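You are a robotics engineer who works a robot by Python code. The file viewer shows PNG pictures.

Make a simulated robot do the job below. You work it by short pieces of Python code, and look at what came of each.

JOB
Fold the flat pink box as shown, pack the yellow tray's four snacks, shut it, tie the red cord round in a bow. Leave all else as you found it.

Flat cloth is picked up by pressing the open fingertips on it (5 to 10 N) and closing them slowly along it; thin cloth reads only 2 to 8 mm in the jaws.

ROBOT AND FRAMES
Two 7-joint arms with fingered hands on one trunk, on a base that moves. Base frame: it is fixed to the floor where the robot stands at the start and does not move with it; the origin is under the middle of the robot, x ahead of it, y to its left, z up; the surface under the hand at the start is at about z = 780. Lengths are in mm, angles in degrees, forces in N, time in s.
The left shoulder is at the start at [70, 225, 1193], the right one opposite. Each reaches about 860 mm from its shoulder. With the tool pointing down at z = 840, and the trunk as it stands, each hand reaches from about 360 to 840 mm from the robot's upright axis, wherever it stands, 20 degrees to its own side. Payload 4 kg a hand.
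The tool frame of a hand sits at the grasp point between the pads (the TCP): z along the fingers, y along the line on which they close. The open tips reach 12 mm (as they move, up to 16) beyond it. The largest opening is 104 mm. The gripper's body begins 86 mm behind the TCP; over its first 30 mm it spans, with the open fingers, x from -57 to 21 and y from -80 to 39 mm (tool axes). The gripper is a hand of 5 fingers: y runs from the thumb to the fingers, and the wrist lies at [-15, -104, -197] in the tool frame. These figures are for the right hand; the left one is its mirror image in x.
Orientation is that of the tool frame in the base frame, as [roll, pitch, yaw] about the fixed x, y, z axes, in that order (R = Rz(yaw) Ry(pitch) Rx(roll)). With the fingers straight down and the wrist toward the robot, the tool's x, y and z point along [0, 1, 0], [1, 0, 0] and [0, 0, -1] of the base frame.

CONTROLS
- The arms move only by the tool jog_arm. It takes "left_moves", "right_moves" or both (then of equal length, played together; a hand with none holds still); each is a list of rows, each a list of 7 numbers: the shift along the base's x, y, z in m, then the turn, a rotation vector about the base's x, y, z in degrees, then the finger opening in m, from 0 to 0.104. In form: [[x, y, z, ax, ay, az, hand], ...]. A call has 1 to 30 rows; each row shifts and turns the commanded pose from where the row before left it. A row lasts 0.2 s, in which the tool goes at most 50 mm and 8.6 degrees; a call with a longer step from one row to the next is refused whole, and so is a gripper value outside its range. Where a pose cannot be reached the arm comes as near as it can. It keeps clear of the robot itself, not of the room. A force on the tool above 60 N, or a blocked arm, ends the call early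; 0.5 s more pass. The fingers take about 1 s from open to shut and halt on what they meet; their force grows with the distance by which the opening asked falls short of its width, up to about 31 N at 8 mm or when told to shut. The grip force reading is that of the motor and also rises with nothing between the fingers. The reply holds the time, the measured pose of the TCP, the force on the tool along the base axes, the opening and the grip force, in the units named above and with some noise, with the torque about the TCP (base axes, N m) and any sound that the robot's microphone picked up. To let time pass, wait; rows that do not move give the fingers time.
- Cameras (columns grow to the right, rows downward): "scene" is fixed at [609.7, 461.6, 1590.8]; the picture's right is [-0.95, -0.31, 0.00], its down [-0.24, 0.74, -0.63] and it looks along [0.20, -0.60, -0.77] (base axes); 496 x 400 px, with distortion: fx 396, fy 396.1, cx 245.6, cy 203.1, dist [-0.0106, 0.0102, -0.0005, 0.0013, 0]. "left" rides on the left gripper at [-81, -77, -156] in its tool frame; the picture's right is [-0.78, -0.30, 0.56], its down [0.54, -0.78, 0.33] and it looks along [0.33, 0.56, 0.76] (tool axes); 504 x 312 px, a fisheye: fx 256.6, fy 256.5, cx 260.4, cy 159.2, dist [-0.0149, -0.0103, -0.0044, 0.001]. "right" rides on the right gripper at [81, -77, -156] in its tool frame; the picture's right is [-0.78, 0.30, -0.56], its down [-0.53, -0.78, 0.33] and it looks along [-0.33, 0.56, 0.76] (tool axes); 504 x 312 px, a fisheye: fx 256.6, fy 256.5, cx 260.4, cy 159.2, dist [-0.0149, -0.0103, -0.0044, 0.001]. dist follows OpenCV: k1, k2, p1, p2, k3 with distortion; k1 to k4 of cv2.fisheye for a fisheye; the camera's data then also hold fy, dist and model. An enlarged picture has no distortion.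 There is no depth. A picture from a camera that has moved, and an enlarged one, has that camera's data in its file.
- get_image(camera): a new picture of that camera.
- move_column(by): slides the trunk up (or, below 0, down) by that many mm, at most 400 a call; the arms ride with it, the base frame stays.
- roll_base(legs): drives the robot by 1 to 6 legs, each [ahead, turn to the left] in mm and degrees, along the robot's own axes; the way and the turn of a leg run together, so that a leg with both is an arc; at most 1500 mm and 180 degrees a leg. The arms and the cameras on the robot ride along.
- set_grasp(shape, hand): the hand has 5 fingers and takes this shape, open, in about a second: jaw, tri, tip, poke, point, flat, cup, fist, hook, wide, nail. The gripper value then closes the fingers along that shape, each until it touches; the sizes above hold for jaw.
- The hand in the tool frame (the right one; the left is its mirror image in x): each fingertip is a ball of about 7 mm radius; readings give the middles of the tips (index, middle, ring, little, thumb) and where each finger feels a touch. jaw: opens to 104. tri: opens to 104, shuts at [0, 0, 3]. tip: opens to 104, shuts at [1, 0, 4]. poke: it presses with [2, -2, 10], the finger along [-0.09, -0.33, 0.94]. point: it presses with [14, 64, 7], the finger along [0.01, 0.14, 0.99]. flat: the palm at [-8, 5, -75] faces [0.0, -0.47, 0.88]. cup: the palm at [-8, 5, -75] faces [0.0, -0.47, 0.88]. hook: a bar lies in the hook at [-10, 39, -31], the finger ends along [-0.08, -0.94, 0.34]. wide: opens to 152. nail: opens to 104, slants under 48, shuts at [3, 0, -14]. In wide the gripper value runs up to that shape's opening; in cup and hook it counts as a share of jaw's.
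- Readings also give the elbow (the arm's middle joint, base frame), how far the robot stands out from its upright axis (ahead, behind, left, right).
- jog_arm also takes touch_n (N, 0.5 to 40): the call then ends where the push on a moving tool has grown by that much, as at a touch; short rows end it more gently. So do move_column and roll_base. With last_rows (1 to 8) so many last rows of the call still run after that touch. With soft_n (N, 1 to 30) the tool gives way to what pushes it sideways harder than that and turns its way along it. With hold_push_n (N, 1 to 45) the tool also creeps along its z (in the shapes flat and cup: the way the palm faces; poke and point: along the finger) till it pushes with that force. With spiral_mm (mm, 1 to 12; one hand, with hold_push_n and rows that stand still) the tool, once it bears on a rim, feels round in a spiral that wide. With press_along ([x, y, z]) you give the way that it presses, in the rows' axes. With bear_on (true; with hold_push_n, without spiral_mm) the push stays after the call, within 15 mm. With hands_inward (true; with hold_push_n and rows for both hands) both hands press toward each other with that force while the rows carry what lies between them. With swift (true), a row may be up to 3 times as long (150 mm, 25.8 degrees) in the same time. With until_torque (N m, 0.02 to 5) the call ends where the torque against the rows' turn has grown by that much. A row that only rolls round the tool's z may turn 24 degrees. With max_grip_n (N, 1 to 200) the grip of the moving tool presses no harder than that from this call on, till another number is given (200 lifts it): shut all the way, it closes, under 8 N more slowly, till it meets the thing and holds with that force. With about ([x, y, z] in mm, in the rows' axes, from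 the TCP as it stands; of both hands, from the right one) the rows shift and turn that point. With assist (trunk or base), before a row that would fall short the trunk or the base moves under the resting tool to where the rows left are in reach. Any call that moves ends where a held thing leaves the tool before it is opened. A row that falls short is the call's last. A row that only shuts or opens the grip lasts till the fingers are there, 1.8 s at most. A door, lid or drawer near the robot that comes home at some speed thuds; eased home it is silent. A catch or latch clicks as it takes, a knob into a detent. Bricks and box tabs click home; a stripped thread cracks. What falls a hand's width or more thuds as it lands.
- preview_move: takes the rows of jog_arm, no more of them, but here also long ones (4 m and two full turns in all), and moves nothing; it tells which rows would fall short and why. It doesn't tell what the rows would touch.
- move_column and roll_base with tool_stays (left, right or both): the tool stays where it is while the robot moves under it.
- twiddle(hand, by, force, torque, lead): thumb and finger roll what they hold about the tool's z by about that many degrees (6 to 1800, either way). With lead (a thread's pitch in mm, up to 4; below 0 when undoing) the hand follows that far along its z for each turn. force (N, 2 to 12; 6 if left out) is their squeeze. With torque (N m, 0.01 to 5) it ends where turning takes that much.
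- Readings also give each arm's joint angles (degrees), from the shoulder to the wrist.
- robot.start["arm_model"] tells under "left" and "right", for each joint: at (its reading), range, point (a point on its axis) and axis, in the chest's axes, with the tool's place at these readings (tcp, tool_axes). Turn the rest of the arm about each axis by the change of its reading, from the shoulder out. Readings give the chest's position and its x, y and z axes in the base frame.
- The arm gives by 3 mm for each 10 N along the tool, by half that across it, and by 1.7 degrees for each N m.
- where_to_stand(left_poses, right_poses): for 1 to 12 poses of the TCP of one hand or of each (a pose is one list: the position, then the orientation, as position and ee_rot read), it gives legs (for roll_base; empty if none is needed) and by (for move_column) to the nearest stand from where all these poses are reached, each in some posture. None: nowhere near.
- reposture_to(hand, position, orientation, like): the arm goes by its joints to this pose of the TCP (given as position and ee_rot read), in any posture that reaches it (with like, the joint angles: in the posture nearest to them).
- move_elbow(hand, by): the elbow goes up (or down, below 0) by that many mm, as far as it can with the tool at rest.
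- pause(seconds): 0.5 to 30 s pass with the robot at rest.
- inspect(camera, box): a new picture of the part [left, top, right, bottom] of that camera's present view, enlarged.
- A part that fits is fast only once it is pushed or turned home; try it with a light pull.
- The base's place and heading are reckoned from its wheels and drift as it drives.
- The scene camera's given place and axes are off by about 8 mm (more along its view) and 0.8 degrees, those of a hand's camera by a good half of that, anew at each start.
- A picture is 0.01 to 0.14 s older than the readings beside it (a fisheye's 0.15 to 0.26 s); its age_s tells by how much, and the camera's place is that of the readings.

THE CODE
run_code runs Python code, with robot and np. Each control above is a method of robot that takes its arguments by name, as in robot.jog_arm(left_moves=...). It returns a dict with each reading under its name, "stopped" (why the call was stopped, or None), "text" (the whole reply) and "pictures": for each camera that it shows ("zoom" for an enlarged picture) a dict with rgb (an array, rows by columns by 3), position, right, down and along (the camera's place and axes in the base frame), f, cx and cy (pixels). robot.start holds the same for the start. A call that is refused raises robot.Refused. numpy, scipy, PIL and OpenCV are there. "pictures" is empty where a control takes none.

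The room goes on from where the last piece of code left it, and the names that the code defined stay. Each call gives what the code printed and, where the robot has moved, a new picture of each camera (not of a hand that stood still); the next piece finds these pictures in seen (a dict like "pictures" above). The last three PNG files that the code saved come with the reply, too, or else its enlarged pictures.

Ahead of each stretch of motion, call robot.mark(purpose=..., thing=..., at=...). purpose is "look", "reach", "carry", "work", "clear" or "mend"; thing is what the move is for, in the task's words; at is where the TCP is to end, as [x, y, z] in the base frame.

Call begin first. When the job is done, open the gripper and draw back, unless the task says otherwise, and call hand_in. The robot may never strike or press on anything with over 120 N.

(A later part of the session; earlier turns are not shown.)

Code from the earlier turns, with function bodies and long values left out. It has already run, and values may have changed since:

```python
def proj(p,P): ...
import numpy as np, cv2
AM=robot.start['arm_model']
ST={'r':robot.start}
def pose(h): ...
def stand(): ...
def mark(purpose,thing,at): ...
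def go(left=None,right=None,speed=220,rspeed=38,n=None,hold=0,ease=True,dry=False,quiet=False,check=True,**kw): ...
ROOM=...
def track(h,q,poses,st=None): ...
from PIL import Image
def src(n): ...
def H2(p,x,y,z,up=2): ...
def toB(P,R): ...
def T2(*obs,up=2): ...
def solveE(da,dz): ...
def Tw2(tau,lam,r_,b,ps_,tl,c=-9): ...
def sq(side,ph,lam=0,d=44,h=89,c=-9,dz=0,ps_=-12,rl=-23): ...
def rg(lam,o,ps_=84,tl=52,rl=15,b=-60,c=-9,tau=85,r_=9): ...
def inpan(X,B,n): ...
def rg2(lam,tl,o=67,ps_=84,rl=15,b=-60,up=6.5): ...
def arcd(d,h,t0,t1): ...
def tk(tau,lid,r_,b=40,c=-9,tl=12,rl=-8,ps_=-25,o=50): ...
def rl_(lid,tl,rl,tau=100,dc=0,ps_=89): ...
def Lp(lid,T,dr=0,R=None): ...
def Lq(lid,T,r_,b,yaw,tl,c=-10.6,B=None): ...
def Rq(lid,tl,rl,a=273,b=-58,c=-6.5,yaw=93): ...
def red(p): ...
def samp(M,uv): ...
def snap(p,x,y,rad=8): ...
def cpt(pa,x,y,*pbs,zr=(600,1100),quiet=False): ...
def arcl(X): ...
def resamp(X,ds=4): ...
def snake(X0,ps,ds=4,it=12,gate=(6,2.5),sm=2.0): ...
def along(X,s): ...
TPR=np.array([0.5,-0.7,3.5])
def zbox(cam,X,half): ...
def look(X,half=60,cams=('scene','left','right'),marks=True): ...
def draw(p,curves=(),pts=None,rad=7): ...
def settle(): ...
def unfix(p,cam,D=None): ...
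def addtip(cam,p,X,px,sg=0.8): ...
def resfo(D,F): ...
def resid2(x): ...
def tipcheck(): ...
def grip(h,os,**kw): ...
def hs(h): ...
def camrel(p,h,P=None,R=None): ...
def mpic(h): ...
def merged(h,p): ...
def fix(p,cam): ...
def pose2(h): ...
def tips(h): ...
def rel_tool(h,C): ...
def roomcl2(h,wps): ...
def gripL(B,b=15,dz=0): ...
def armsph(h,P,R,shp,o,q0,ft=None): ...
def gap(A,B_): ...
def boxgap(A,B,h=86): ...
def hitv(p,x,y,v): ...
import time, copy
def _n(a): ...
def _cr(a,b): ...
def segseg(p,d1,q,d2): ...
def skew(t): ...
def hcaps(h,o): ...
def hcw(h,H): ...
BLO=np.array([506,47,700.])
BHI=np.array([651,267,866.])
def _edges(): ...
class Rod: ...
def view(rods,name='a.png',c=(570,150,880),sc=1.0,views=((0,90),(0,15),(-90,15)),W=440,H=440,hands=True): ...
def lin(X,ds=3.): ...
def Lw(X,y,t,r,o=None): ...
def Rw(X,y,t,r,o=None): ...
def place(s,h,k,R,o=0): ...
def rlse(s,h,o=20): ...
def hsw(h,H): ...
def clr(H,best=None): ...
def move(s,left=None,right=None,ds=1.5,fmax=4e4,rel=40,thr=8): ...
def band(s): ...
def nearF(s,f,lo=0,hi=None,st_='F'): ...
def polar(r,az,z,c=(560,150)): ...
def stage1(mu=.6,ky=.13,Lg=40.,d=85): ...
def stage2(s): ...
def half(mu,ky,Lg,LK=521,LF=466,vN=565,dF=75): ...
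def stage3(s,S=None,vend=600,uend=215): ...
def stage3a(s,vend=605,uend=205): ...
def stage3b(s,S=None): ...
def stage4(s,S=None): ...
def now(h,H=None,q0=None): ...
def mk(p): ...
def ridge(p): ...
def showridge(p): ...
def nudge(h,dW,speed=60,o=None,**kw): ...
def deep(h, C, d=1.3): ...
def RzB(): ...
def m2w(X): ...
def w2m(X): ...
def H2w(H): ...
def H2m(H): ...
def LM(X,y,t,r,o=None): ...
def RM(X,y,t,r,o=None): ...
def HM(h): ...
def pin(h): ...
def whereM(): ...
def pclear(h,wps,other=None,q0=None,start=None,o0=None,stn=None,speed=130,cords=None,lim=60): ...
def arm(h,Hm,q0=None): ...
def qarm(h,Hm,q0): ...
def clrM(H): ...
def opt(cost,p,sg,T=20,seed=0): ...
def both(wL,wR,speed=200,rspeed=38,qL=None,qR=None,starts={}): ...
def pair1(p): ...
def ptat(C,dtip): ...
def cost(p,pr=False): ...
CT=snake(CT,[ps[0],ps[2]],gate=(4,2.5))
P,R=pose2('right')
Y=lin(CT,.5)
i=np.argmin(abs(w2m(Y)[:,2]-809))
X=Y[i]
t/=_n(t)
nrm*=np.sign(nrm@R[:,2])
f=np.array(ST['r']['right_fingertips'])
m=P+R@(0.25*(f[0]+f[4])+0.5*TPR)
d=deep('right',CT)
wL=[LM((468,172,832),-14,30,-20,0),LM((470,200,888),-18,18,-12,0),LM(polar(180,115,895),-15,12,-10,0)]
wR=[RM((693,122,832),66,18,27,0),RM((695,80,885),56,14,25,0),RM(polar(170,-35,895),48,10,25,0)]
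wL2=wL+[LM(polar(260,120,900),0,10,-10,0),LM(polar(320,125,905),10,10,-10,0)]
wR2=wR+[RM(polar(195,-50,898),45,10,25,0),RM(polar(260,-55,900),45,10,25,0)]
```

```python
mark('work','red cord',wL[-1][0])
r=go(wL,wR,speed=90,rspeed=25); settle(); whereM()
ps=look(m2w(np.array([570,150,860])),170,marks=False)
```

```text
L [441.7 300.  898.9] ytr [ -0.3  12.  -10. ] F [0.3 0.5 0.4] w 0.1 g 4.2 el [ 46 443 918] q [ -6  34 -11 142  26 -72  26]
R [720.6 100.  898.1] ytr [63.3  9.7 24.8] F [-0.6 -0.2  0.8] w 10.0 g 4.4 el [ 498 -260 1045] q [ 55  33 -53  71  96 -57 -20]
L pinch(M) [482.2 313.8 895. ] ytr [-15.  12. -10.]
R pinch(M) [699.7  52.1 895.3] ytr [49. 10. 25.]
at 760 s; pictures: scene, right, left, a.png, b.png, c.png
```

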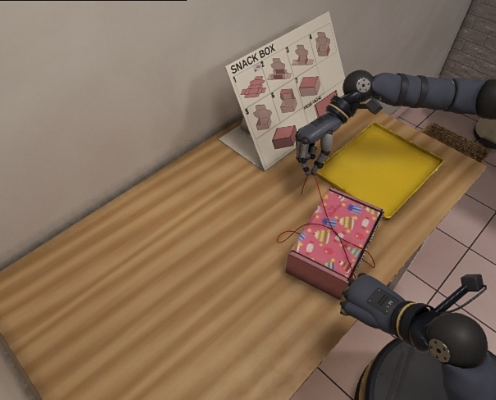

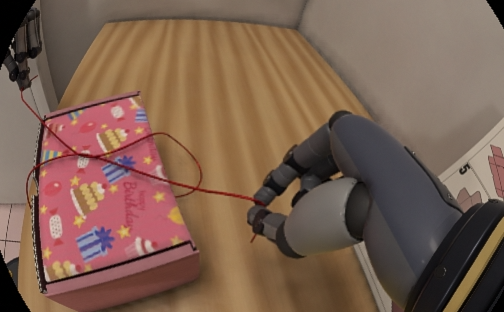

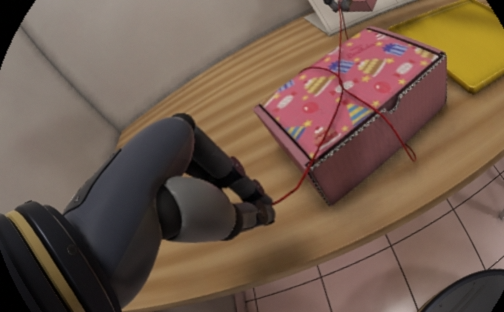

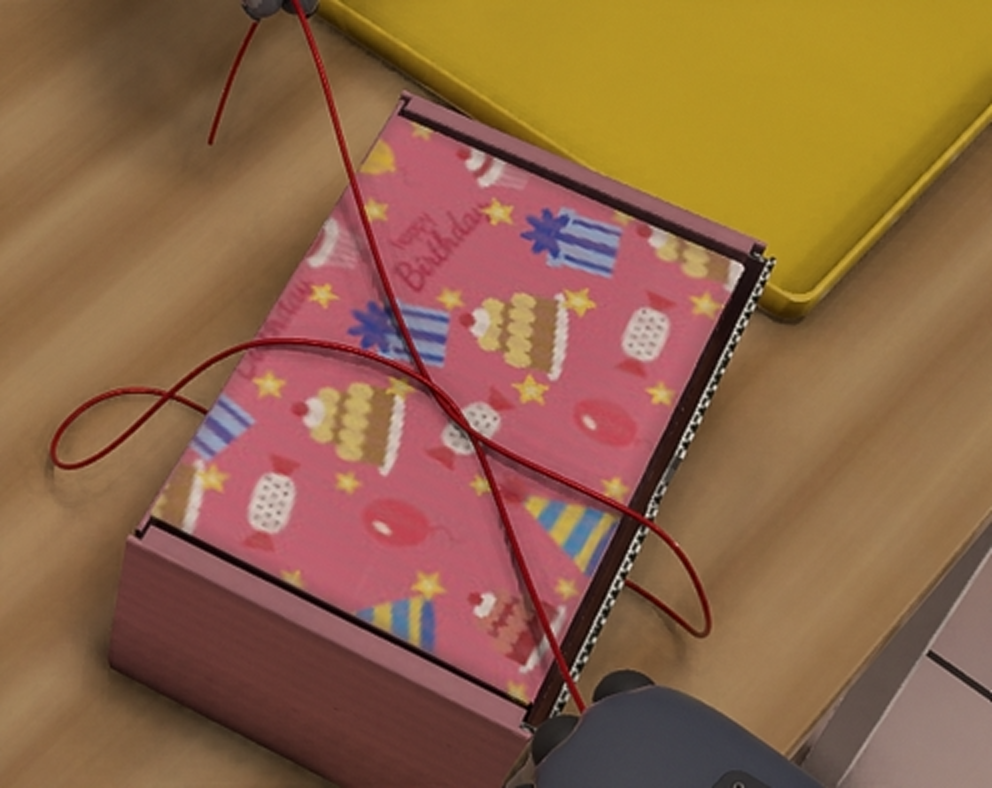

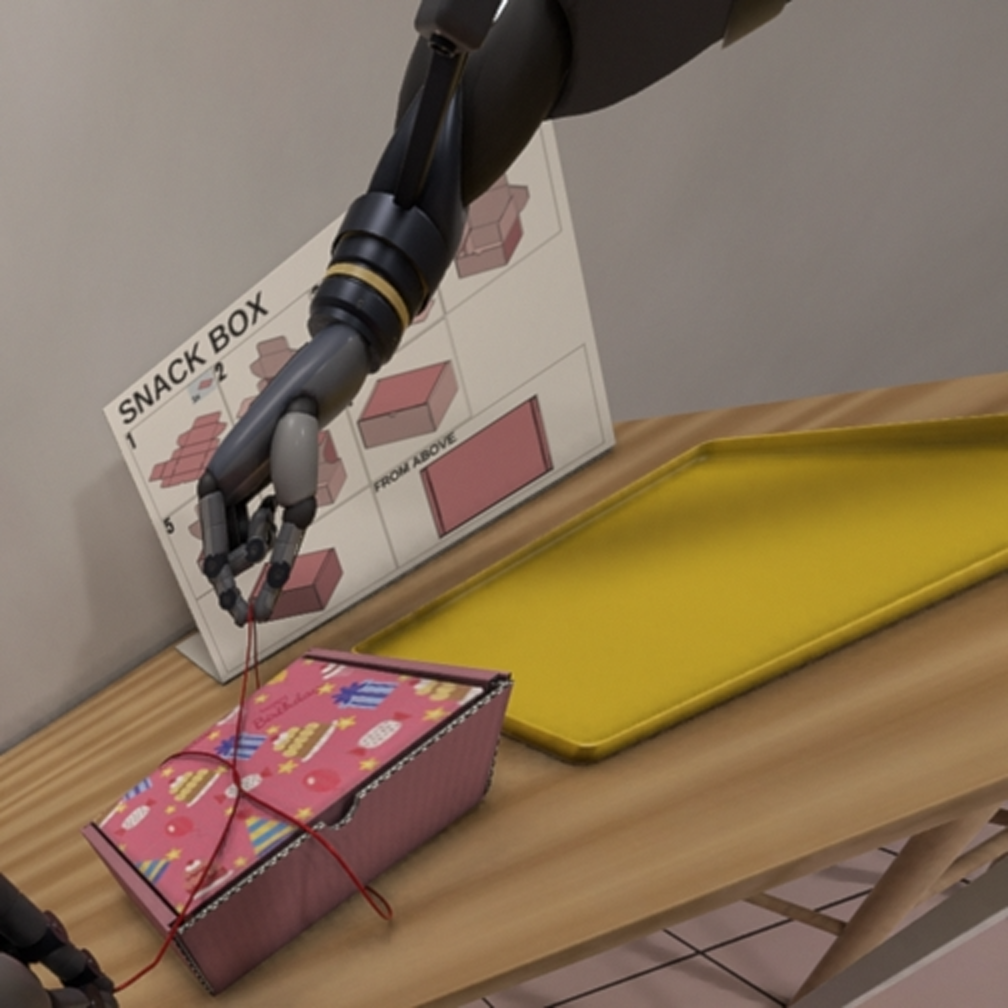

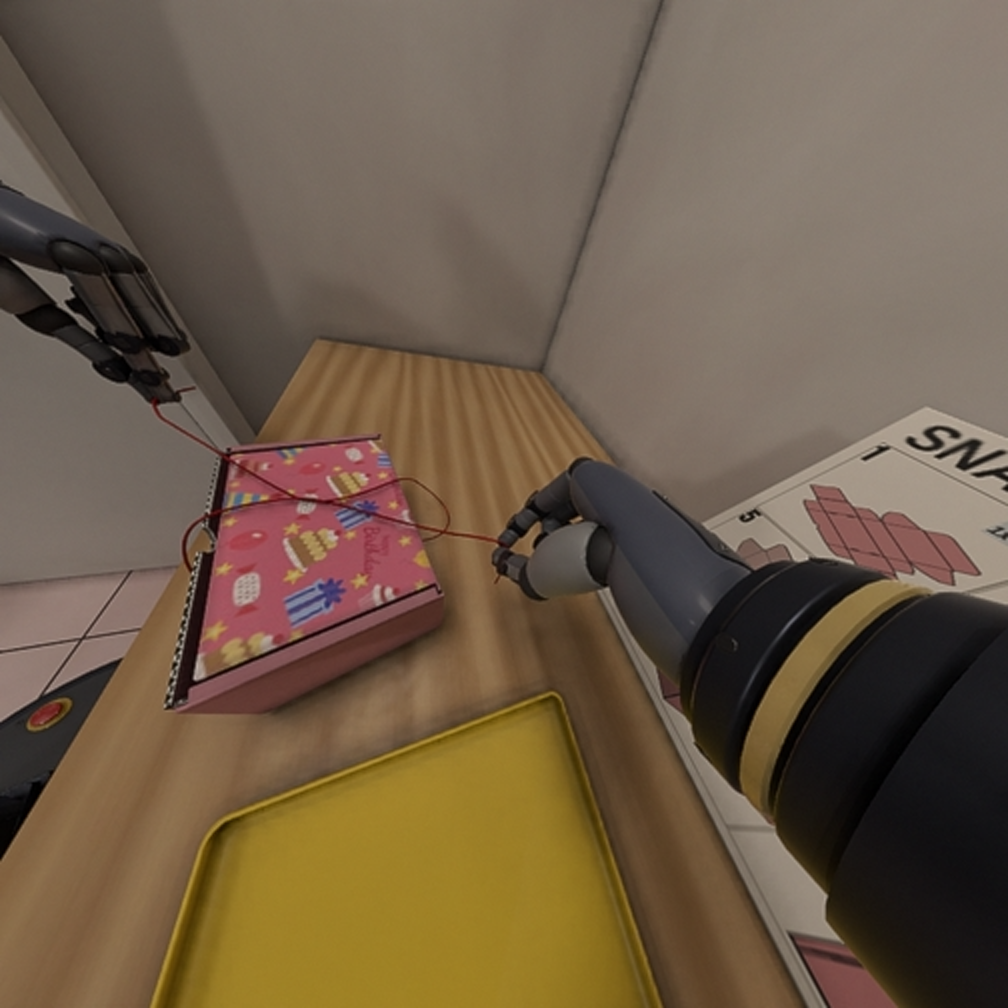

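```python
pa=ps[0]
Xk=H2(pa,460,415,869); print('knot',w2m(Xk))
ps=look(m2w(np.array([575,170,850])),140,marks=False)
src('zbox'); src('Z'); src('G')
```

```text
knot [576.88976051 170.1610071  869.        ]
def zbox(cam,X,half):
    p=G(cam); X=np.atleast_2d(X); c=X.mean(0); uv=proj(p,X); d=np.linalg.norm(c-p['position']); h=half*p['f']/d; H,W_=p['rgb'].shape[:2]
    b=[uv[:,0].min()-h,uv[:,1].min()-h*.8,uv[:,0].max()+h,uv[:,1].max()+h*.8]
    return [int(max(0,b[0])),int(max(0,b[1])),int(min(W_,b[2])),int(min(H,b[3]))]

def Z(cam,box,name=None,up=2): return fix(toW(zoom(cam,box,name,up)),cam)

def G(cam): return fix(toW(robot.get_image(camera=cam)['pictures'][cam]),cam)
at 760 s; pictures: a.png, b.png, c.png
```

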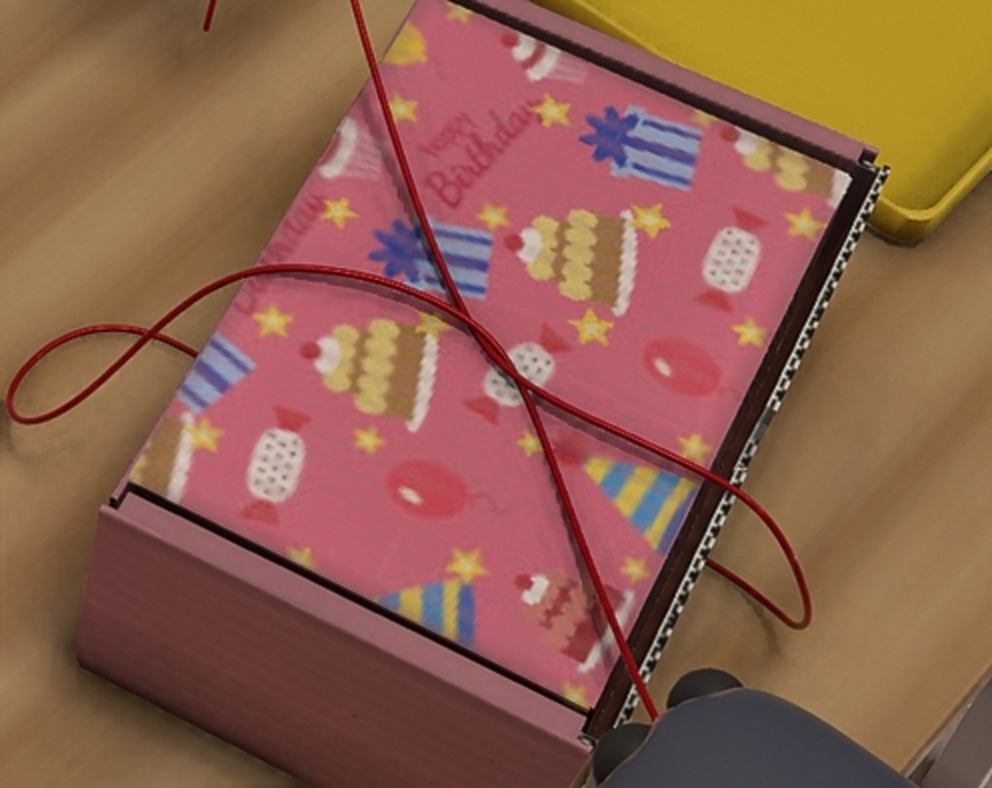

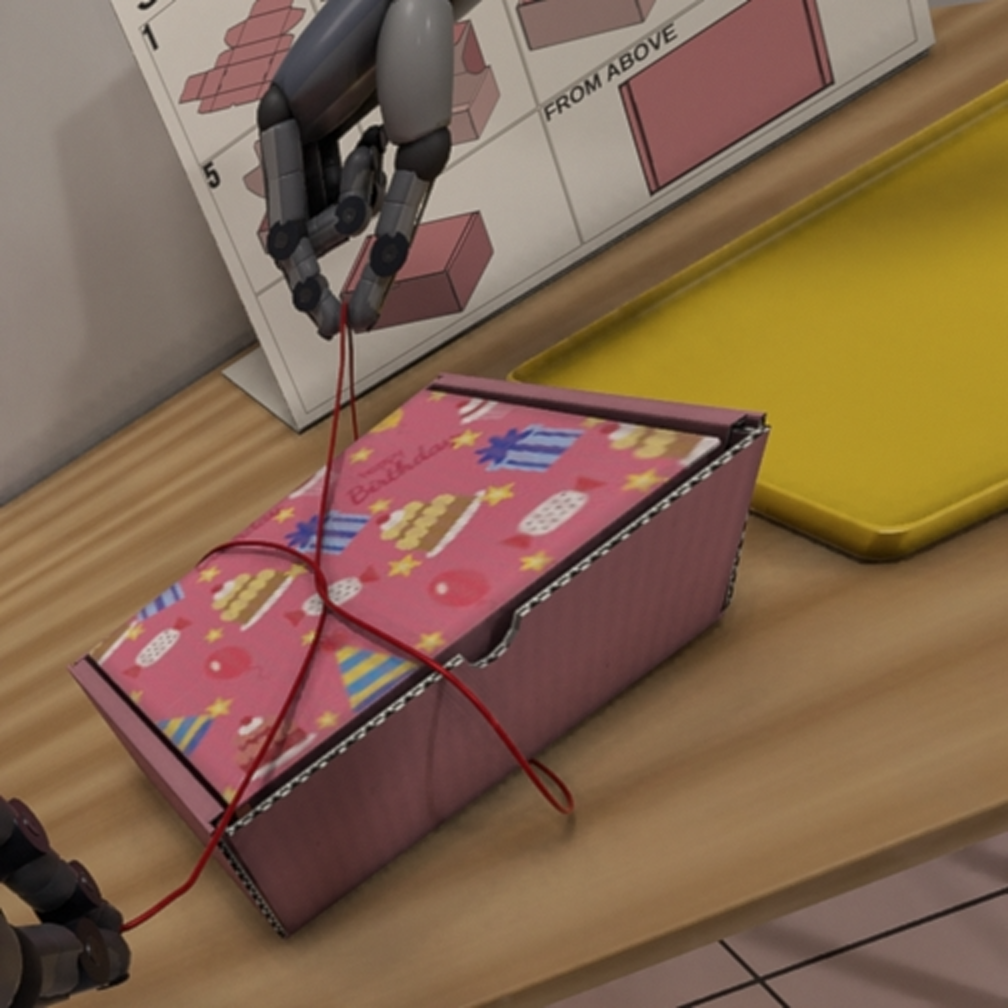

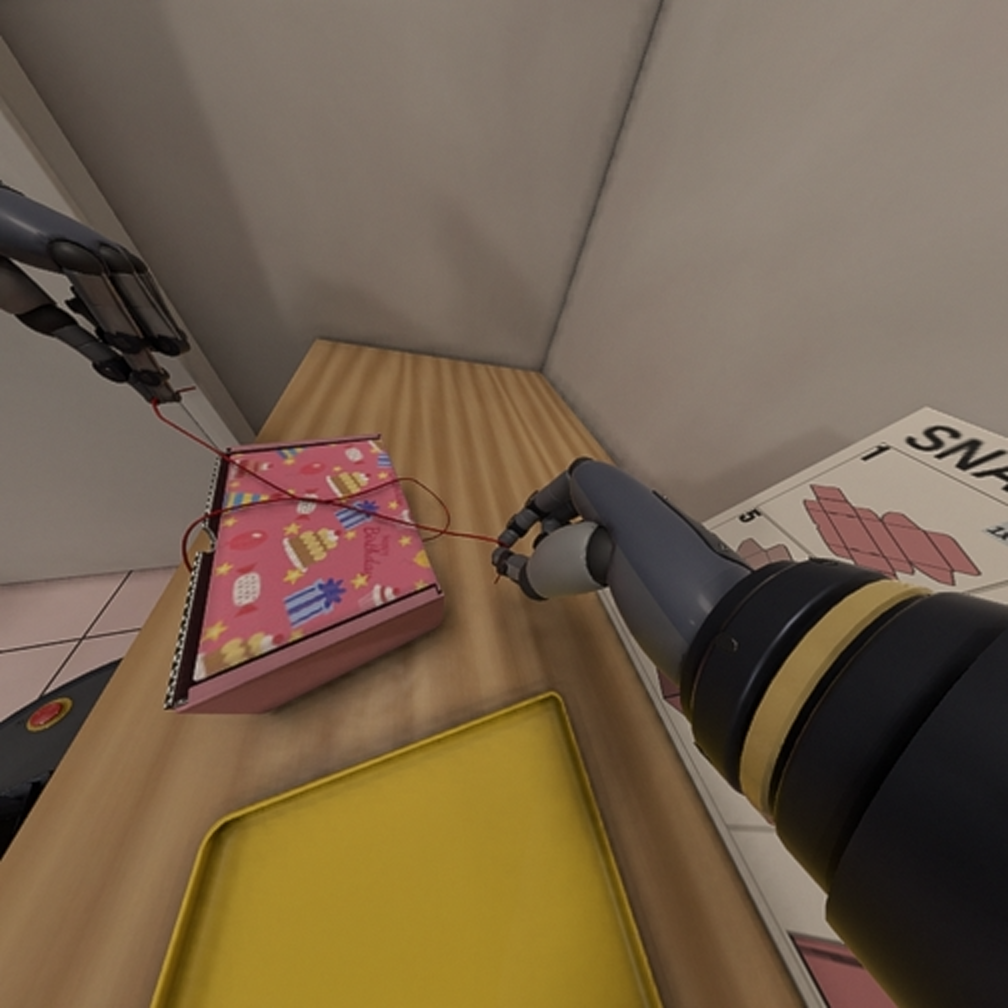

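```python
a,b,c=ps
def Tm(*o):
    X,e=T2(*o); print(w2m(X).round(0),np.round(e,1)); return X
F0=[H2(a,712,565,781.5),Tm((a,802,627),(b,570,810)),Tm((a,785,540),(b,500,728)),Tm((a,715,477),(b,440,667)),Tm((a,530,388),(b,330,600)),Tm((a,455,300),(b,318,560)),m2w(pin('right'))]
F0=np.array([m2w(np.array([512,143,781.5]))]+F0); print(w2m(F0).round())
CF=snake(F0,[a,b,c],gate=(10,2.5),it=16); print(w2m(CF).round(0)[::4])
K0=np.array([m2w(np.array([650,153,781.5])),H2(a,195,355,781.5),H2(a,110,328,781.5),H2(a,40,350,781.5),H2(a,10,405,785),H2(a,40,420,795),H2(a,100,380,820),H2(a,160,322,848),H2(a,260,270,869),H2(a,400,285,869),H2(a,470,320,871),H2(a,530,400,869),H2(a,650,715,875),m2w(pin('left'))]); print(w2m(K0).round())
CK=snake(K0,[a,b,c],gate=(10,2.5),it=16); print(w2m(CK).round(0)[::4])
for p in ps: 
    im=np.ascontiguousarray(np.array(Image.open(p['name']).convert('RGB')))
    for C,col in((CF,(0,255,255)),(CK,(0,255,0))):
        for uv in proj(p,C): cv2.circle(im,(int((uv[0]+.5)*2),int((uv[1]+.5)*2)),2,col,-1)
    Image.fromarray(im).save(p['name'])
```

```text
[478. 162. 803.] [0.7 0.7]
[492. 174. 850.] [1.1 1.1]
[515. 174. 864.] [0.6 0.6]
[567. 177. 871.] [0.3 0.3]
[596. 160. 868.] [1.1 1.1]
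[[512. 143. 782.]
 [507. 142. 782.]
 [478. 162. 803.]
 [492. 174. 850.]
 [515. 174. 864.]
 [567. 177. 871.]
 [596. 160. 868.]
 [700.  52. 895.]]
len 374 seen [80 90 68] of 96 rms [0.59 0.42 0.59]
[[513. 141. 779.]
 [496. 147. 785.]
 [485. 156. 793.]
 [480. 165. 806.]
 [480. 170. 820.]
 [484. 173. 835.]
 [491. 175. 849.]
 [501. 176. 860.]
 [513. 177. 867.]
 [529. 177. 869.]
 [546. 178. 870.]
 [562. 178. 870.]
 [577. 173. 868.]
 [590. 165. 869.]
 [600. 156. 872.]
 [610. 147. 874.]
 [620. 136. 875.]
 [632. 121. 874.]
 [644. 105. 872.]
 [653.  94. 876.]
 [661.  90. 886.]
 [671.  82. 893.]
 [683.  72. 896.]
 [694.  62. 898.]]
[[650. 153. 782.]
 [667. 153. 782.]
 [694. 158. 782.]
 [709. 176. 782.]
 [706. 200. 785.]
 [693. 207. 795.]
 [679. 201. 820.]
 [667. 193. 848.]
 [646. 178. 869.]
 [611. 162. 869.]
 [590. 165. 871.]
 [566. 179. 869.]
 [504. 256. 875.]
 [482. 314. 895.]]
len 463 seen [96 68 95] of 116 rms [0.4  0.66 0.4 ]
[[649. 155. 778.]
 [668. 152. 781.]
 [686. 154. 781.]
 [700. 161. 781.]
 [707. 175. 781.]
 [709. 190. 783.]
 [705. 203. 788.]
 [697. 211. 797.]
 [688. 212. 810.]
 [679. 208. 825.]
 [671. 201. 839.]
 [664. 193. 852.]
 [656. 185. 862.]
 [646. 177. 869.]
 [631. 171. 872.]
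 [615. 166. 872.]
 [599. 165. 870.]
 [586. 168. 868.]
 [573. 175. 868.]
 [560. 186. 868.]
 [550. 199. 869.]
 [541. 210. 871.]
 [532. 223. 873.]
 [520. 238. 876.]
 [508. 253. 879.]
 [499. 264. 884.]
 [491. 273. 888.]
 [484. 284. 891.]
 [481. 299. 894.]]
at 760 s; pictures: a.png, b.png, c.png
```

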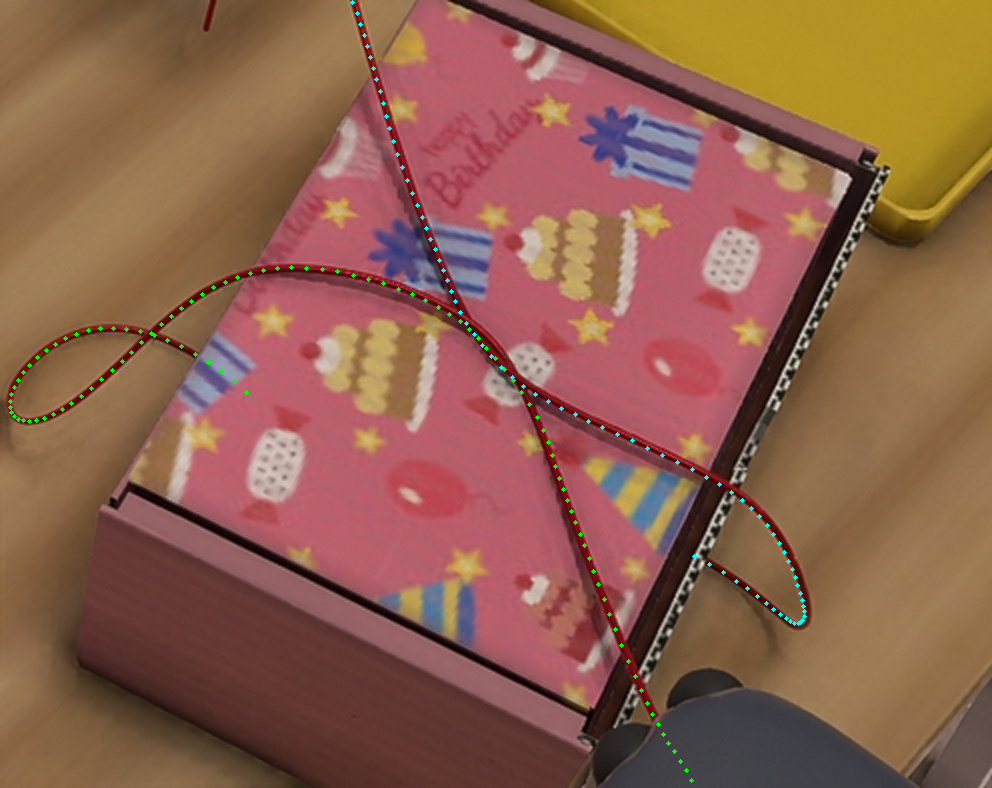

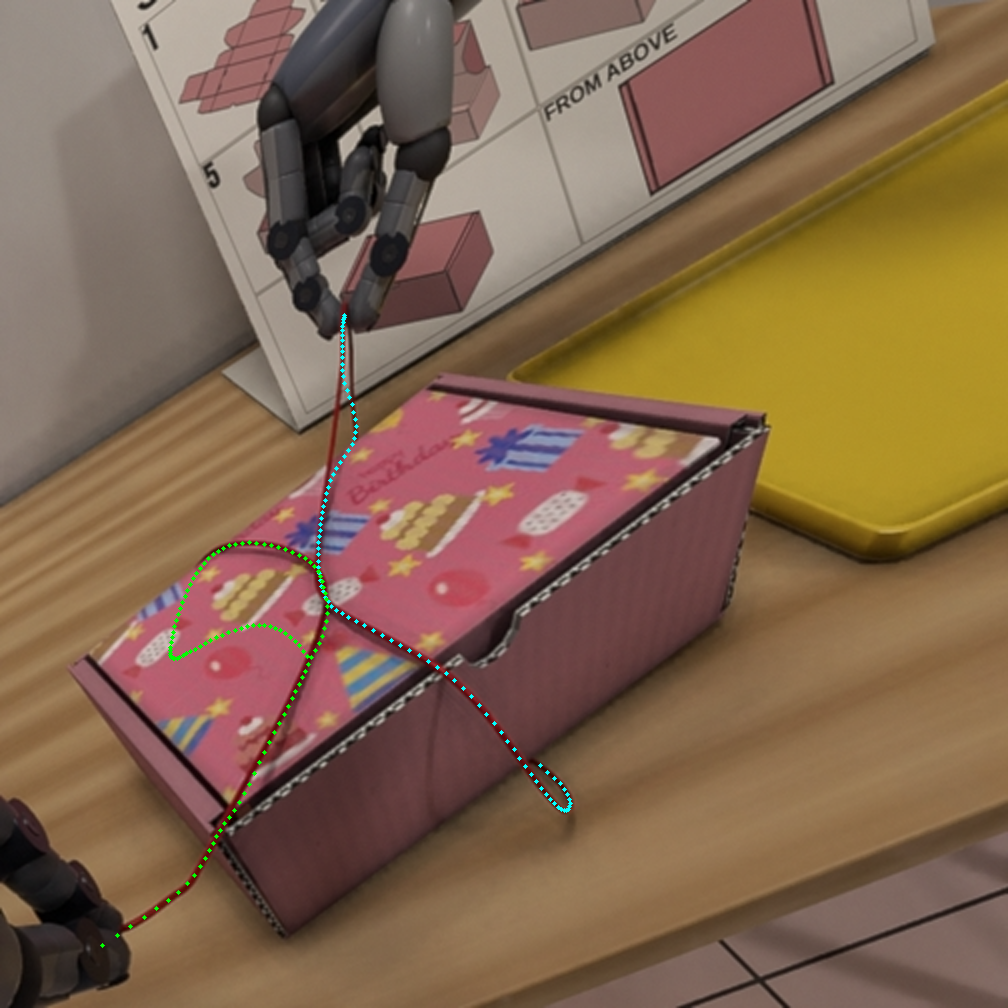

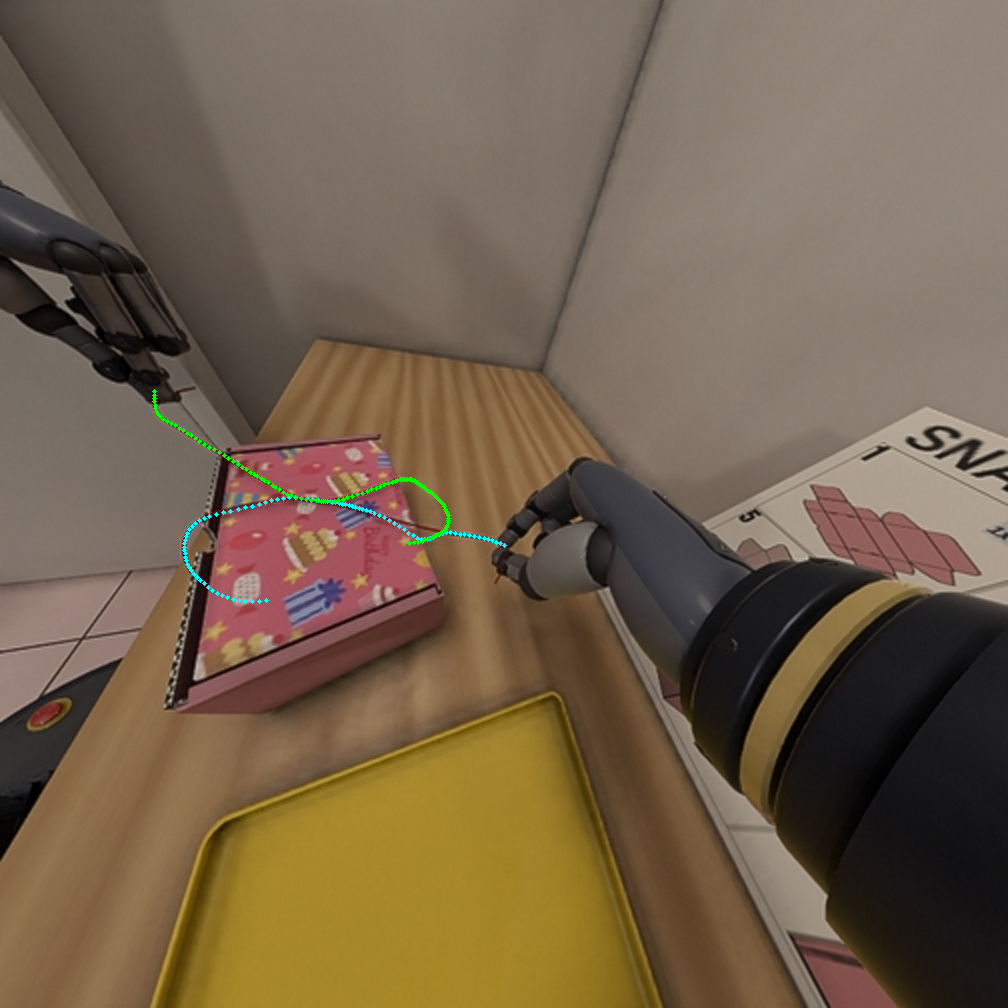

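```python
import inspect
for n in ['rlse','nearF','at','ori','H2w','H2m','HM','hsw','track','qarm','opt','now']:
    try: src(n)
    except Exception as e: print(n,e)
print([k for k in dir(Rod) if not k.startswith('__')])
print(BLO,BHI,ROOM)
```

```text
['cp', 'grab', 'idx', 'move', 'relax', 'step']
[506.  47. 700.] [651. 267. 866.] {'door': ([-650, 648, 0], [228, 700, 2000]), 'handle': ([-15, 595, 1003], [135, 660, 1052]), 'wallL': ([-2000, 835, 0], [2000, 900, 2500]), 'wallB': ([1095, -2000, 0], [1200, 2000, 2500]), 'table': ([431, -380, 755], [1085, 830, 780]), 'tray': ([533, -310, 780], [780, 2, 797]), 'sheet': ([872, -335, 780], [1070, 98, 1090])}
at 760 s; pictures: none, as the robot has not moved
```

```python
Fm=w2m(CF).copy(); Km=w2m(CK).copy()
def realrod(mu=.9,ky=.2,Lg=40):
    A=np.array([563,181,870.5]); Bq=np.array([594,162,870.5]); ax=(Bq-A)/_n(Bq-A); lf=np.cross([0,0,1],ax); th=np.linspace(0,2*np.pi,25); c=A+np.outer(th/(2*np.pi),Bq-A); off=(-np.outer(np.cos(th),lf)+np.outer(np.sin(th),[0,0,1]))*2.0
    f1=Fm[(arcl(Fm)<200)&(Fm[:,0]<553)]; f1=f1.copy(); f1[:,2]=np.maximum(f1[:,2],781.3); f1[f1[:,0]>505,2]=np.where(f1[f1[:,0]>505,2]>850,np.maximum(868.5,f1[f1[:,0]>505,2]),781.3)
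    PRp=pin('right'); R_=HM('right')[1]; d=R_@np.array([-.68,0,.73])
    F_=np.r_[[[517,141,781.3]],f1[1:],c+off,[PRp-d*12,PRp,PRp+d*30,PRp+d*30+[0,0,-62]]]
    k1=Km[(arcl(Km)<300)&(Km[:,0]>604)].copy(); k1[:,2]=np.maximum(k1[:,2],781.3); k2=Km[(arcl(Km)>280)&(Km[:,0]<553)&(Km[:,1]<290)].copy()
    PLp=pin('left'); dl=np.array([.1,.99,0])
    K_=np.r_[[[642,155,781.3]],k1,(c-off)[::-1],k2,[PLp-dl*8,PLp,PLp+dl*29]]
    s=Rod(lin(F_,1.5),lin(K_,1.5),mu=mu,mus=mu,ky=9,Lg=Lg); place(s,'left',s.idx('K',29),HM('left')[1]); place(s,'right',s.idx('F',92),HM('right')[1]); s.relax(60); s.ky=ky; print(arcl(F_)[-1],arcl(K_)[-1],band(s)); return s
t0=time.time(); s0=realrod(); view(s0); print(time.time()-t0)
src('move')
```

```text
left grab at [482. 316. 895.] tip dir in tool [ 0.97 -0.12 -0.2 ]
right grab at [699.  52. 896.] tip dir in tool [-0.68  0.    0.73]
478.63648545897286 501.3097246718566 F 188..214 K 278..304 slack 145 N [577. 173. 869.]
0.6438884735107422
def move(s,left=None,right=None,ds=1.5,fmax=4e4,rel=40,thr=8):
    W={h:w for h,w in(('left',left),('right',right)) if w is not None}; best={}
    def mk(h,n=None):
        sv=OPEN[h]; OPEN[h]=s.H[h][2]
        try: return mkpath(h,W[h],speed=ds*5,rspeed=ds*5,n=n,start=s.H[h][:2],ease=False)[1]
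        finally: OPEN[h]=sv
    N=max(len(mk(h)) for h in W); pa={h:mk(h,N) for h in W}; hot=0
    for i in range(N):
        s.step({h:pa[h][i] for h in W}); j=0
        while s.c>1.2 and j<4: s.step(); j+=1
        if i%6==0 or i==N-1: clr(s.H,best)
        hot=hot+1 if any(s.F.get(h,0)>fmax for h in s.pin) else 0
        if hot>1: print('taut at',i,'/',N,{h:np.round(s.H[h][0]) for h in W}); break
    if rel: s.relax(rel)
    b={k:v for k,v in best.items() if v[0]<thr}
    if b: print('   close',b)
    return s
at 760 s; pictures: a.png
```

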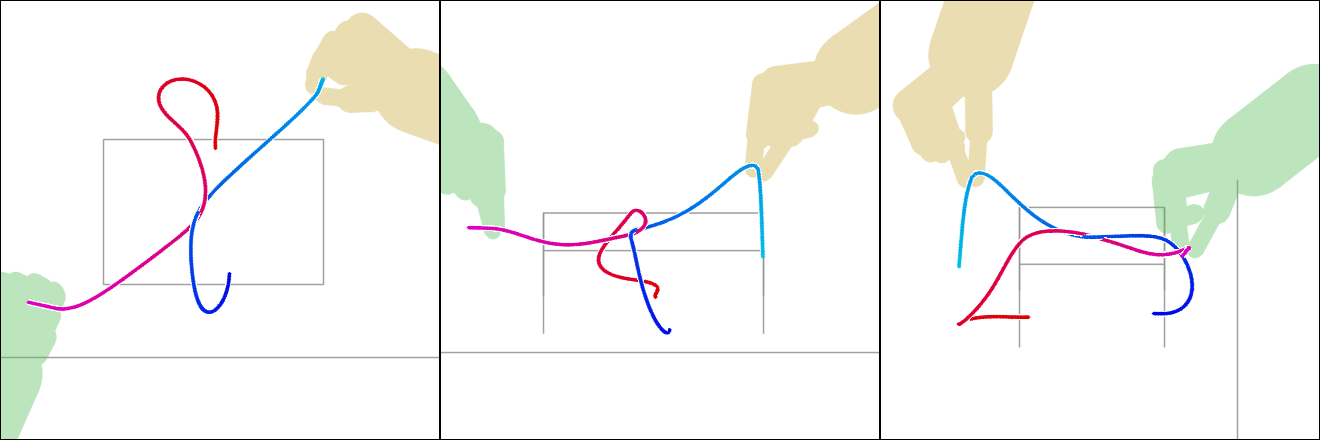

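```python
print(stand())
Lp={'t1':[LM(polar(240,118,898),-8,8,-10,0),LM(polar(305,120,902),0,5,-10,0)],
 'loop1':[LM((400,290,1010),15,5,-10,0),LM((410,165,1070),25,5,-10,0)],
 'loop2':[LM((405,160,920),25,5,-10,0),LM((430,220,895),-30,10,-10,0)],
 'loop3':[LM((520,228,895),-80,10,-10,0),LM((605,205,882),-98,10,-25,0)],
 'shr':[LM((640,215,890),-95,10,-20,0),LM((690,240,910),-85,10,-10,0)],
 'ndl':[LM((500,260,900),-20,10,-30,0),LM((500,180,880),0,10,-45,0)]}
Rp={'t1':[RM(polar(195,-50,898),45,10,25,0),RM(polar(240,-55,900),45,10,25,0)],
 'sw1':[RM(polar(205,-40,940),35,10,20,0),RM((580,100,1060),30,10,15,0),RM((490,240,1020),25,15,15,0)],
 'sw2':[RM((450,310,920),20,15,15,0),RM((450,300,810),20,20,15,0)],
 'sw3':[RM((425,220,797),20,20,15,0),RM((440,130,795),15,25,15,0),RM((468,85,795),15,25,25,0)],
 'pin':[RM((440,80,860),30,15,15,0),RM((470,180,900),-10,25,20,0),RM((483,190,825),-10,25,20,0)],
 'shr':[RM((470,160,900),10,15,20,0),RM((480,105,930),30,10,20,0)]}
def chain(h,PP,dz,dst=(0,0,0)):
    st=np.array(stand(),float); st[3]+=dz; st[:3]+=dst; cur=pose(h); q=np.array(ST['r'][h+'_joint angles'],float)
    for k in range(1,6):
        s_=np.array(stand(),float); s_+= (st-s_)*k/5; q=track(h,q,[cur],tuple(s_))[-1][0]
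    for k,w in PP.items():
        c,q,el=pclear(h,w,q0=q,start=cur,stn=tuple(st)); cur=w[-1][:2]; print('  ',k,{a:b for a,b in c.items() if a not in('box','table')},q,el)
for dz in (0,70,140):
    print('dz',dz); chain('left',Lp,dz); print('  --'); chain('right',Rp,dz)
```

```text
(np.float64(94.81341840194747), np.float64(36.23017652368323), np.float64(15.531683081256482), np.float64(1194.2))
dz 0
   t1 {'reach': (-15, ''), 'joint': (8, 'q4/4')} [-19.  20.  25. 142.  44. -87.   7.] [ -9. 365. 897.]
   loop1 {'door': (53, 'upper'), 'reach': (-15, ''), 'joint': (6, 'q6/4'), 'trunk': (18, 'wrist')} [ 110.    9.  -87.  139.   81. -113.  154.] [ 392.  383. 1307.]
   loop2 {'door': (19, 'upper'), 'joint': (7, 'q4/4'), 'trunk': (13, 'wrist'), 'reach': (-15, '')} [  74.   54. -108.  142.   15.  -55.   85.] [ 228.  571. 1132.]
   loop3 {'door': (11, 'upper'), 'joint': (7, 'q3/4')} [  95.   11. -142.   54.    6.   71.   92.] [ 403.  409. 1206.]
   shr {'joint': (21, 'q3/4')} [  99.   17. -141.   54.    7.   58.   89.] [ 385.  438. 1231.]
   ndl {'door': (-2, 'upper'), 'joint': (18, 'q3/4')} [  59.   50. -103.  132.  -13.  -53.  137.] [ 222.  555. 1073.]
  --
   t1 {'sheet': (47, 'little')} [ 52.  43. -48.  71. 103. -61. -27.] [ 480. -311. 1050.]
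   sw1 {'sheet': (50, 'little'), 'joint': (49, 'q4/4')} [ 64.  18. -71. 132.  27. -90.  79.] [ 524. -166. 1060.]
   sw2 {'joint': (54, 'q4/4'), 'trunk': (55, 'wrist')} [  45.   10. -100.  112.  -15.  -79.   99.] [ 454. -137.  960.]
   sw3 {'tray': (28, 'little'), 'trunk': (30, 'wrist')} [  44.   51. -106.  126.  -39.  -58.  125.] [ 432. -359. 1031.]
   pin {'tray': (50, 'little'), 'joint': (11, 'q6/4'), 'trunk': (22, 'wrist')} [  36.   16.  -95.  117.  -30. -102.  112.] [ 424. -182.  933.]
   shr {'joint': (19, 'q4/4'), 'trunk': (43, 'wrist')} [ 64.  56. -86. 137.  33. -50.  74.] [ 469. -364. 1107.]
dz 70
   t1 {'joint': (6, 'q4/4'), 'reach': (-2, '')} [-38.  38.   9. 142.  26. -58.  29.] [ -91.  430. 1047.]
   loop1 {'reach': (-15, ''), 'joint': (6, 'q6/4'), 'trunk': (18, 'wrist')} [  -3.  -20.  -58.  142.  -63. -113.   34.] [134. 144. 961.]
   loop2 {'reach': (-6, ''), 'joint': (8, 'q6/4'), 'trunk': (13, 'wrist')} [ -4.  36. -36. 137.  16. -61.  28.] [ 50. 450. 991.]
   loop3 {'door': (27, 'upper'), 'joint': (45, 'q4/4')} [ 56.  11. -53.  42.  99. -91. -68.] [ 356.  394. 1092.]
   shr {} [ 58.  17. -50.  46.  96. -79. -69.] [ 349.  426. 1108.]
   ndl {'door': (11, 'upper')} [-11.  22. -28. 121.  12. -40.  56.] [ 34. 372. 957.]
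  --
   t1 {'sheet': (47, 'little')} [ 47.  39. -48.  63. 104. -58. -36.] [ 473. -294. 1093.]
   sw1 {'sheet': (50, 'little'), 'joint': (57, 'q4/4')} [ 48.  19. -72. 129.  14. -84.  72.] [ 479. -185. 1057.]
   sw2 {'trunk': (55, 'wrist')} [ 30.  11. -92. 101. -26. -66.  94.] [ 390. -162.  979.]
   sw3 {'tray': (28, 'little'), 'trunk': (30, 'wrist')} [ 25.  48. -90. 113. -49. -47. 126.] [ 380. -357. 1049.]
   pin {'tray': (50, 'little'), 'joint': (53, 'q4/4'), 'trunk': (22, 'wrist')} [ 27.  17. -92. 106. -38. -91. 115.] [ 381. -197.  976.]
   shr {'joint': (49, 'q4/4'), 'trunk': (43, 'wrist')} [ 58.  54. -93. 131.  18. -43.  79.] [ 462. -360. 1152.]
dz 140
   t1 {'joint': (48, 'q4/4')} [-38.  35.   2. 132.  19. -47.  28.] [ -95.  413. 1109.]
   loop1 {'joint': (6, 'q4/4'), 'trunk': (18, 'wrist'), 'reach': (-15, '')} [  -3.  -11.  -56.  138.  -54. -113.   47.] [ 117.  193. 1014.]
   loop2 {'door': (54, 'upper'), 'joint': (26, 'q6/4'), 'trunk': (13, 'wrist')} [  4.  44. -53. 126.   6. -46.  43.] [  70.  489. 1087.]
   loop3 {'door': (42, 'upper'), 'joint': (45, 'q4/4')} [ 61.   1. -76.  13. 119. -87. -88.] [ 385.  338. 1178.]
   shr {'reach': (-2, ''), 'joint': (26, 'q4/4')} [ 63.  14. -74.  29. 119. -70. -84.] [ 367.  406. 1190.]
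   ndl {'door': (33, 'upper')} [ -6.  28. -38. 109.   1. -26.  72.] [  47.  403. 1036.]
  --
   t1 {'sheet': (47, 'little')} [ 45.  32. -47.  50. 105. -57. -48.] [ 470. -263. 1140.]
   sw1 {'sheet': (50, 'little')} [ 33.  20. -69. 124.   3. -74.  64.] [ 419. -204. 1072.]
   sw2 {'trunk': (55, 'wrist')} [ 16.   9. -81.  87. -38. -51.  92.] [ 320. -167. 1018.]
   sw3 {'tray': (28, 'little'), 'trunk': (30, 'wrist')} [  9.  40. -73.  97. -63. -35. 130.] [ 319. -340. 1073.]
   pin {'tray': (50, 'little'), 'trunk': (22, 'wrist')} [ 13.  14. -80.  92. -50. -75. 116.] [ 313. -200. 1019.]
   shr {'trunk': (43, 'wrist')} [ 43.  51. -87. 122.  10. -37.  76.] [ 436. -355. 1172.]
at 760 s; pictures: none, as the robot has not moved
```

```python
def chain2(h,PP,dst,q0=None,pr=False):
    s0_=np.array(stand(),float); st=s0_+dst; cur=pose(h); q=np.array(ST['r'][h+'_joint angles'] if q0 is None else q0,float); out={}
    for k in range(1,6): q=track(h,q,[cur],tuple(s0_+np.array(dst)*k/5))[-1][0]
    for k,w in PP.items():
        c,q,el=pclear(h,w,q0=q,start=cur,stn=tuple(st),speed=250,lim=90); cur=w[-1][:2]; c={a:b for a,b in c.items() if a in('door','reach','joint','trunk')}
        if pr: print('  ',k,c,q,el)
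        for a,b in c.items(): out[a]=min(out.get(a,999),b[0])
    return out
t0=time.time()
for dv in (-60,-100):
  for du in (-80,-20):
    for dh in (-10,0,10):
      for dz in (0,80):
        print(dv,du,dh,dz,chain2('left',Lp,(dv,du,dh,dz)),chain2('right',Rp,(dv,du,dh,dz)))
print(time.time()-t0)
```

```text
-60 -80 -10 0 {'joint': 6, 'door': 47, 'reach': -15} {'joint': 14, 'reach': -5}
-60 -80 -10 80 {'joint': 6, 'reach': -15, 'door': 83} {'reach': -15, 'joint': 26}
-60 -80 0 0 {'joint': 6, 'door': 79, 'reach': -15} {'joint': 52}
-60 -80 0 80 {'joint': 6, 'reach': -15} {'joint': 87}
-60 -80 10 0 {'joint': 6, 'reach': -15} {'joint': 30}
-60 -80 10 80 {'joint': 8, 'reach': -15} {'joint': 84}
-60 -20 -10 0 {'joint': 6, 'reach': -15, 'door': 29, 'trunk': 77} {'joint': 38, 'trunk': 86}
-60 -20 -10 80 {'joint': 6, 'reach': -15, 'trunk': 77, 'door': 48} {'reach': -15, 'joint': 44, 'trunk': 86}
-60 -20 0 0 {'joint': 6, 'door': 22, 'reach': -15, 'trunk': 77} {'joint': 47, 'trunk': 86}
-60 -20 0 80 {'joint': 6, 'trunk': 77, 'reach': -15, 'door': 74} {'trunk': 86}
-60 -20 10 0 {'joint': 6, 'door': 17, 'trunk': 77, 'reach': -15} {'joint': 21, 'trunk': 86}
-60 -20 10 80 {'joint': 7, 'trunk': 77, 'reach': -15} {'joint': 67, 'trunk': 86}
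-100 -80 -10 0 {'joint': 6, 'door': 53, 'reach': -15} {'reach': -15, 'joint': 38}
-100 -80 -10 80 {'joint': 6, 'reach': -15, 'door': 81} {'reach': -15, 'joint': 43}
-100 -80 0 0 {'joint': 6, 'reach': -15, 'door': 48} {'joint': 38, 'reach': -6}
-100 -80 0 80 {'joint': 6, 'reach': -15, 'door': 83} {'reach': -15, 'joint': 22}
-100 -80 10 0 {'joint': 8, 'reach': -15} {'joint': 56}
-100 -80 10 80 {'joint': 6, 'reach': -15} {'joint': 74}
-100 -20 -10 0 {'joint': 6, 'door': 46, 'reach': -15} {'reach': -15, 'joint': 23}
-100 -20 -10 80 {'joint': 6, 'reach': -15, 'door': 59} {'reach': -15, 'joint': 37}
-100 -20 0 0 {'joint': 6, 'door': 21, 'reach': -15} {'joint': 39, 'reach': -2}
-100 -20 0 80 {'joint': 7, 'reach': -15} {'reach': -15, 'joint': 46}
-100 -20 10 0 {'joint': 6, 'door': 32, 'reach': -15} {'joint': 41}
-100 -20 10 80 {'joint': 7, 'reach': -15} {'joint': 86}
21.574214220046997
at 760 s; pictures: none, as the robot has not moved
```

```python
for d in ((-80,-50,10,80),(-100,-20,10,80),(-60,-60,5,110)):
    print(d); chain2('left',Lp,d,pr=True); print('  --'); chain2('right',Rp,d,pr=True)
print(AM['left']['range'])
```

```text
(-80, -50, 10, 80)
   t1 {'joint': (88, 'q4/4')} [ -1.  35. -12. 122.  31. -66.  22.] [ -84.  395. 1002.]
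   loop1 {'joint': (6, 'q6/4'), 'reach': (-6, '')} [  16.  -20.  -44.  126.  -38. -113.   37.] [125. 146. 986.]
   loop2 {'joint': (26, 'q2/4')} [ 14.  23. -37. 115.  33. -62.   9.] [ 12. 367. 980.]
   loop3 {'joint': (50, 'q4/4'), 'reach': (-15, '')} [ 69.  -5. -74.  15. 114. -85. -84.] [ 280.  307. 1164.]
   shr {'reach': (-15, ''), 'joint': (52, 'q4/4')} [ 70.  -3. -50.  15.  93. -73. -86.] [ 277.  324. 1173.]
   ndl {'reach': (-15, ''), 'joint': (52, 'q4/4')} [ 14.  19. -40.  99.  29. -37.  48.] [ 24. 345. 972.]
  --
   t1 {} [ 53.  35. -44.  39. 106. -61. -47.] [ 460. -250. 1119.]
   sw1 {} [ 50.  27. -66. 119.  18. -75.  71.] [ 448. -205. 1088.]
   sw2 {} [ 31.  14. -80.  92. -22. -59.  94.] [ 356. -167.  999.]
   sw3 {} [ 19.  47. -74. 105. -44. -42. 125.] [ 348. -357. 1050.]
   pin {'joint': (87, 'q4/4')} [ 28.  19. -80.  97. -33. -85. 116.] [ 352. -201.  996.]
   shr {'joint': (89, 'q4/4')} [ 54.  57. -83. 120.  25. -38.  74.] [ 433. -358. 1160.]
(-100, -20, 10, 80)
   t1 {'joint': (88, 'q4/4')} [  3.  30. -16. 122.  26. -69.  24.] [-79. 408. 987.]
   loop1 {'joint': (7, 'q6/4'), 'reach': (-13, '')} [  20.  -19.  -48.  120.  -34. -113.   45.] [122. 191. 991.]
   loop2 {'joint': (22, 'q6/4')} [ 20.  22. -45. 112.  29. -61.  16.] [ 22. 399. 986.]
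   loop3 {'joint': (56, 'q4/4'), 'reach': (-15, '')} [ 70.  -7. -81.  16. 121. -80. -82.] [ 263.  327. 1166.]
   shr {'reach': (-15, ''), 'joint': (56, 'q4/4')} [ 69.  -6. -45.  16.  87. -71. -83.] [ 261.  339. 1170.]
   ndl {'reach': (-15, ''), 'joint': (26, 'q4/4')} [ 13.  10. -36.  96.  25. -40.  44.] [ 22. 331. 960.]
  --
   t1 {'joint': (88, 'q4/4')} [ 59.  32. -43.  24. 108. -67. -56.] [ 453. -197. 1138.]
   sw1 {} [ 50.  33. -64. 121.  21. -71.  69.] [ 428. -210. 1096.]
   sw2 {} [ 30.  19. -77.  95. -22. -56.  91.] [ 339. -169. 1000.]
   sw3 {} [ 15.  50. -67. 104. -46. -36. 126.] [ 317. -348. 1059.]
   pin {'joint': (86, 'q4/4')} [ 27.  24. -77. 100. -33. -81. 115.] [ 334. -202. 1000.]
   shr {'joint': (89, 'q4/4')} [ 55.  62. -84. 119.  30. -33.  70.] [ 404. -351. 1176.]
(-60, -60, 5, 110)
   t1 {'joint': (85, 'q4/4')} [-15.  40.  -3. 123.  33. -57.  22.] [ -94.  392. 1053.]
   loop1 {'joint': (6, 'q4/4')} [  10.  -15.  -42.  133.  -39. -113.   37.] [122. 146. 996.]
   loop2 {'joint': (43, 'q6/4')} [  9.  35. -38. 118.  32. -52.  15.] [  13.  399. 1032.]
   loop3 {'joint': (82, 'q4/4'), 'reach': (-15, '')} [ 62.   3. -55.  23.  96. -87. -82.] [ 299.  316. 1158.]
   shr {'reach': (-15, ''), 'joint': (84, 'q4/4')} [ 65.   7. -53.  23.  97. -73. -84.] [ 298.  339. 1175.]
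   ndl {'door': (82, 'upper'), 'reach': (-15, ''), 'joint': (25, 'q4/4')} [  7.  25. -36. 101.  28. -31.  50.] [  25.  352. 1005.]
  --
   t1 {} [ 54.  26. -46.  33. 105. -60. -50.] [ 464. -245. 1139.]
   sw1 {} [ 47.  19. -69. 114.  13. -72.  69.] [ 433. -209. 1093.]
   sw2 {} [ 29.   6. -82.  82. -27. -54.  94.] [ 335. -166. 1016.]
   sw3 {} [ 19.  38. -75.  97. -48. -39. 124.] [ 332. -355. 1050.]
   pin {} [ 26.  11. -82.  88. -37. -80. 117.] [ 332. -201. 1011.]
   shr {} [ 53.  47. -87. 115.  20. -39.  76.] [ 439. -357. 1162.]
[[-66.0, 170.0], [-23.0, 147.0], [-147.0, 147.0], [2.0, 144.0], [-164.0, 164.0], [-115.0, 115.0], [-172.0, 172.0]]
at 760 s; pictures: none, as the robot has not moved
```

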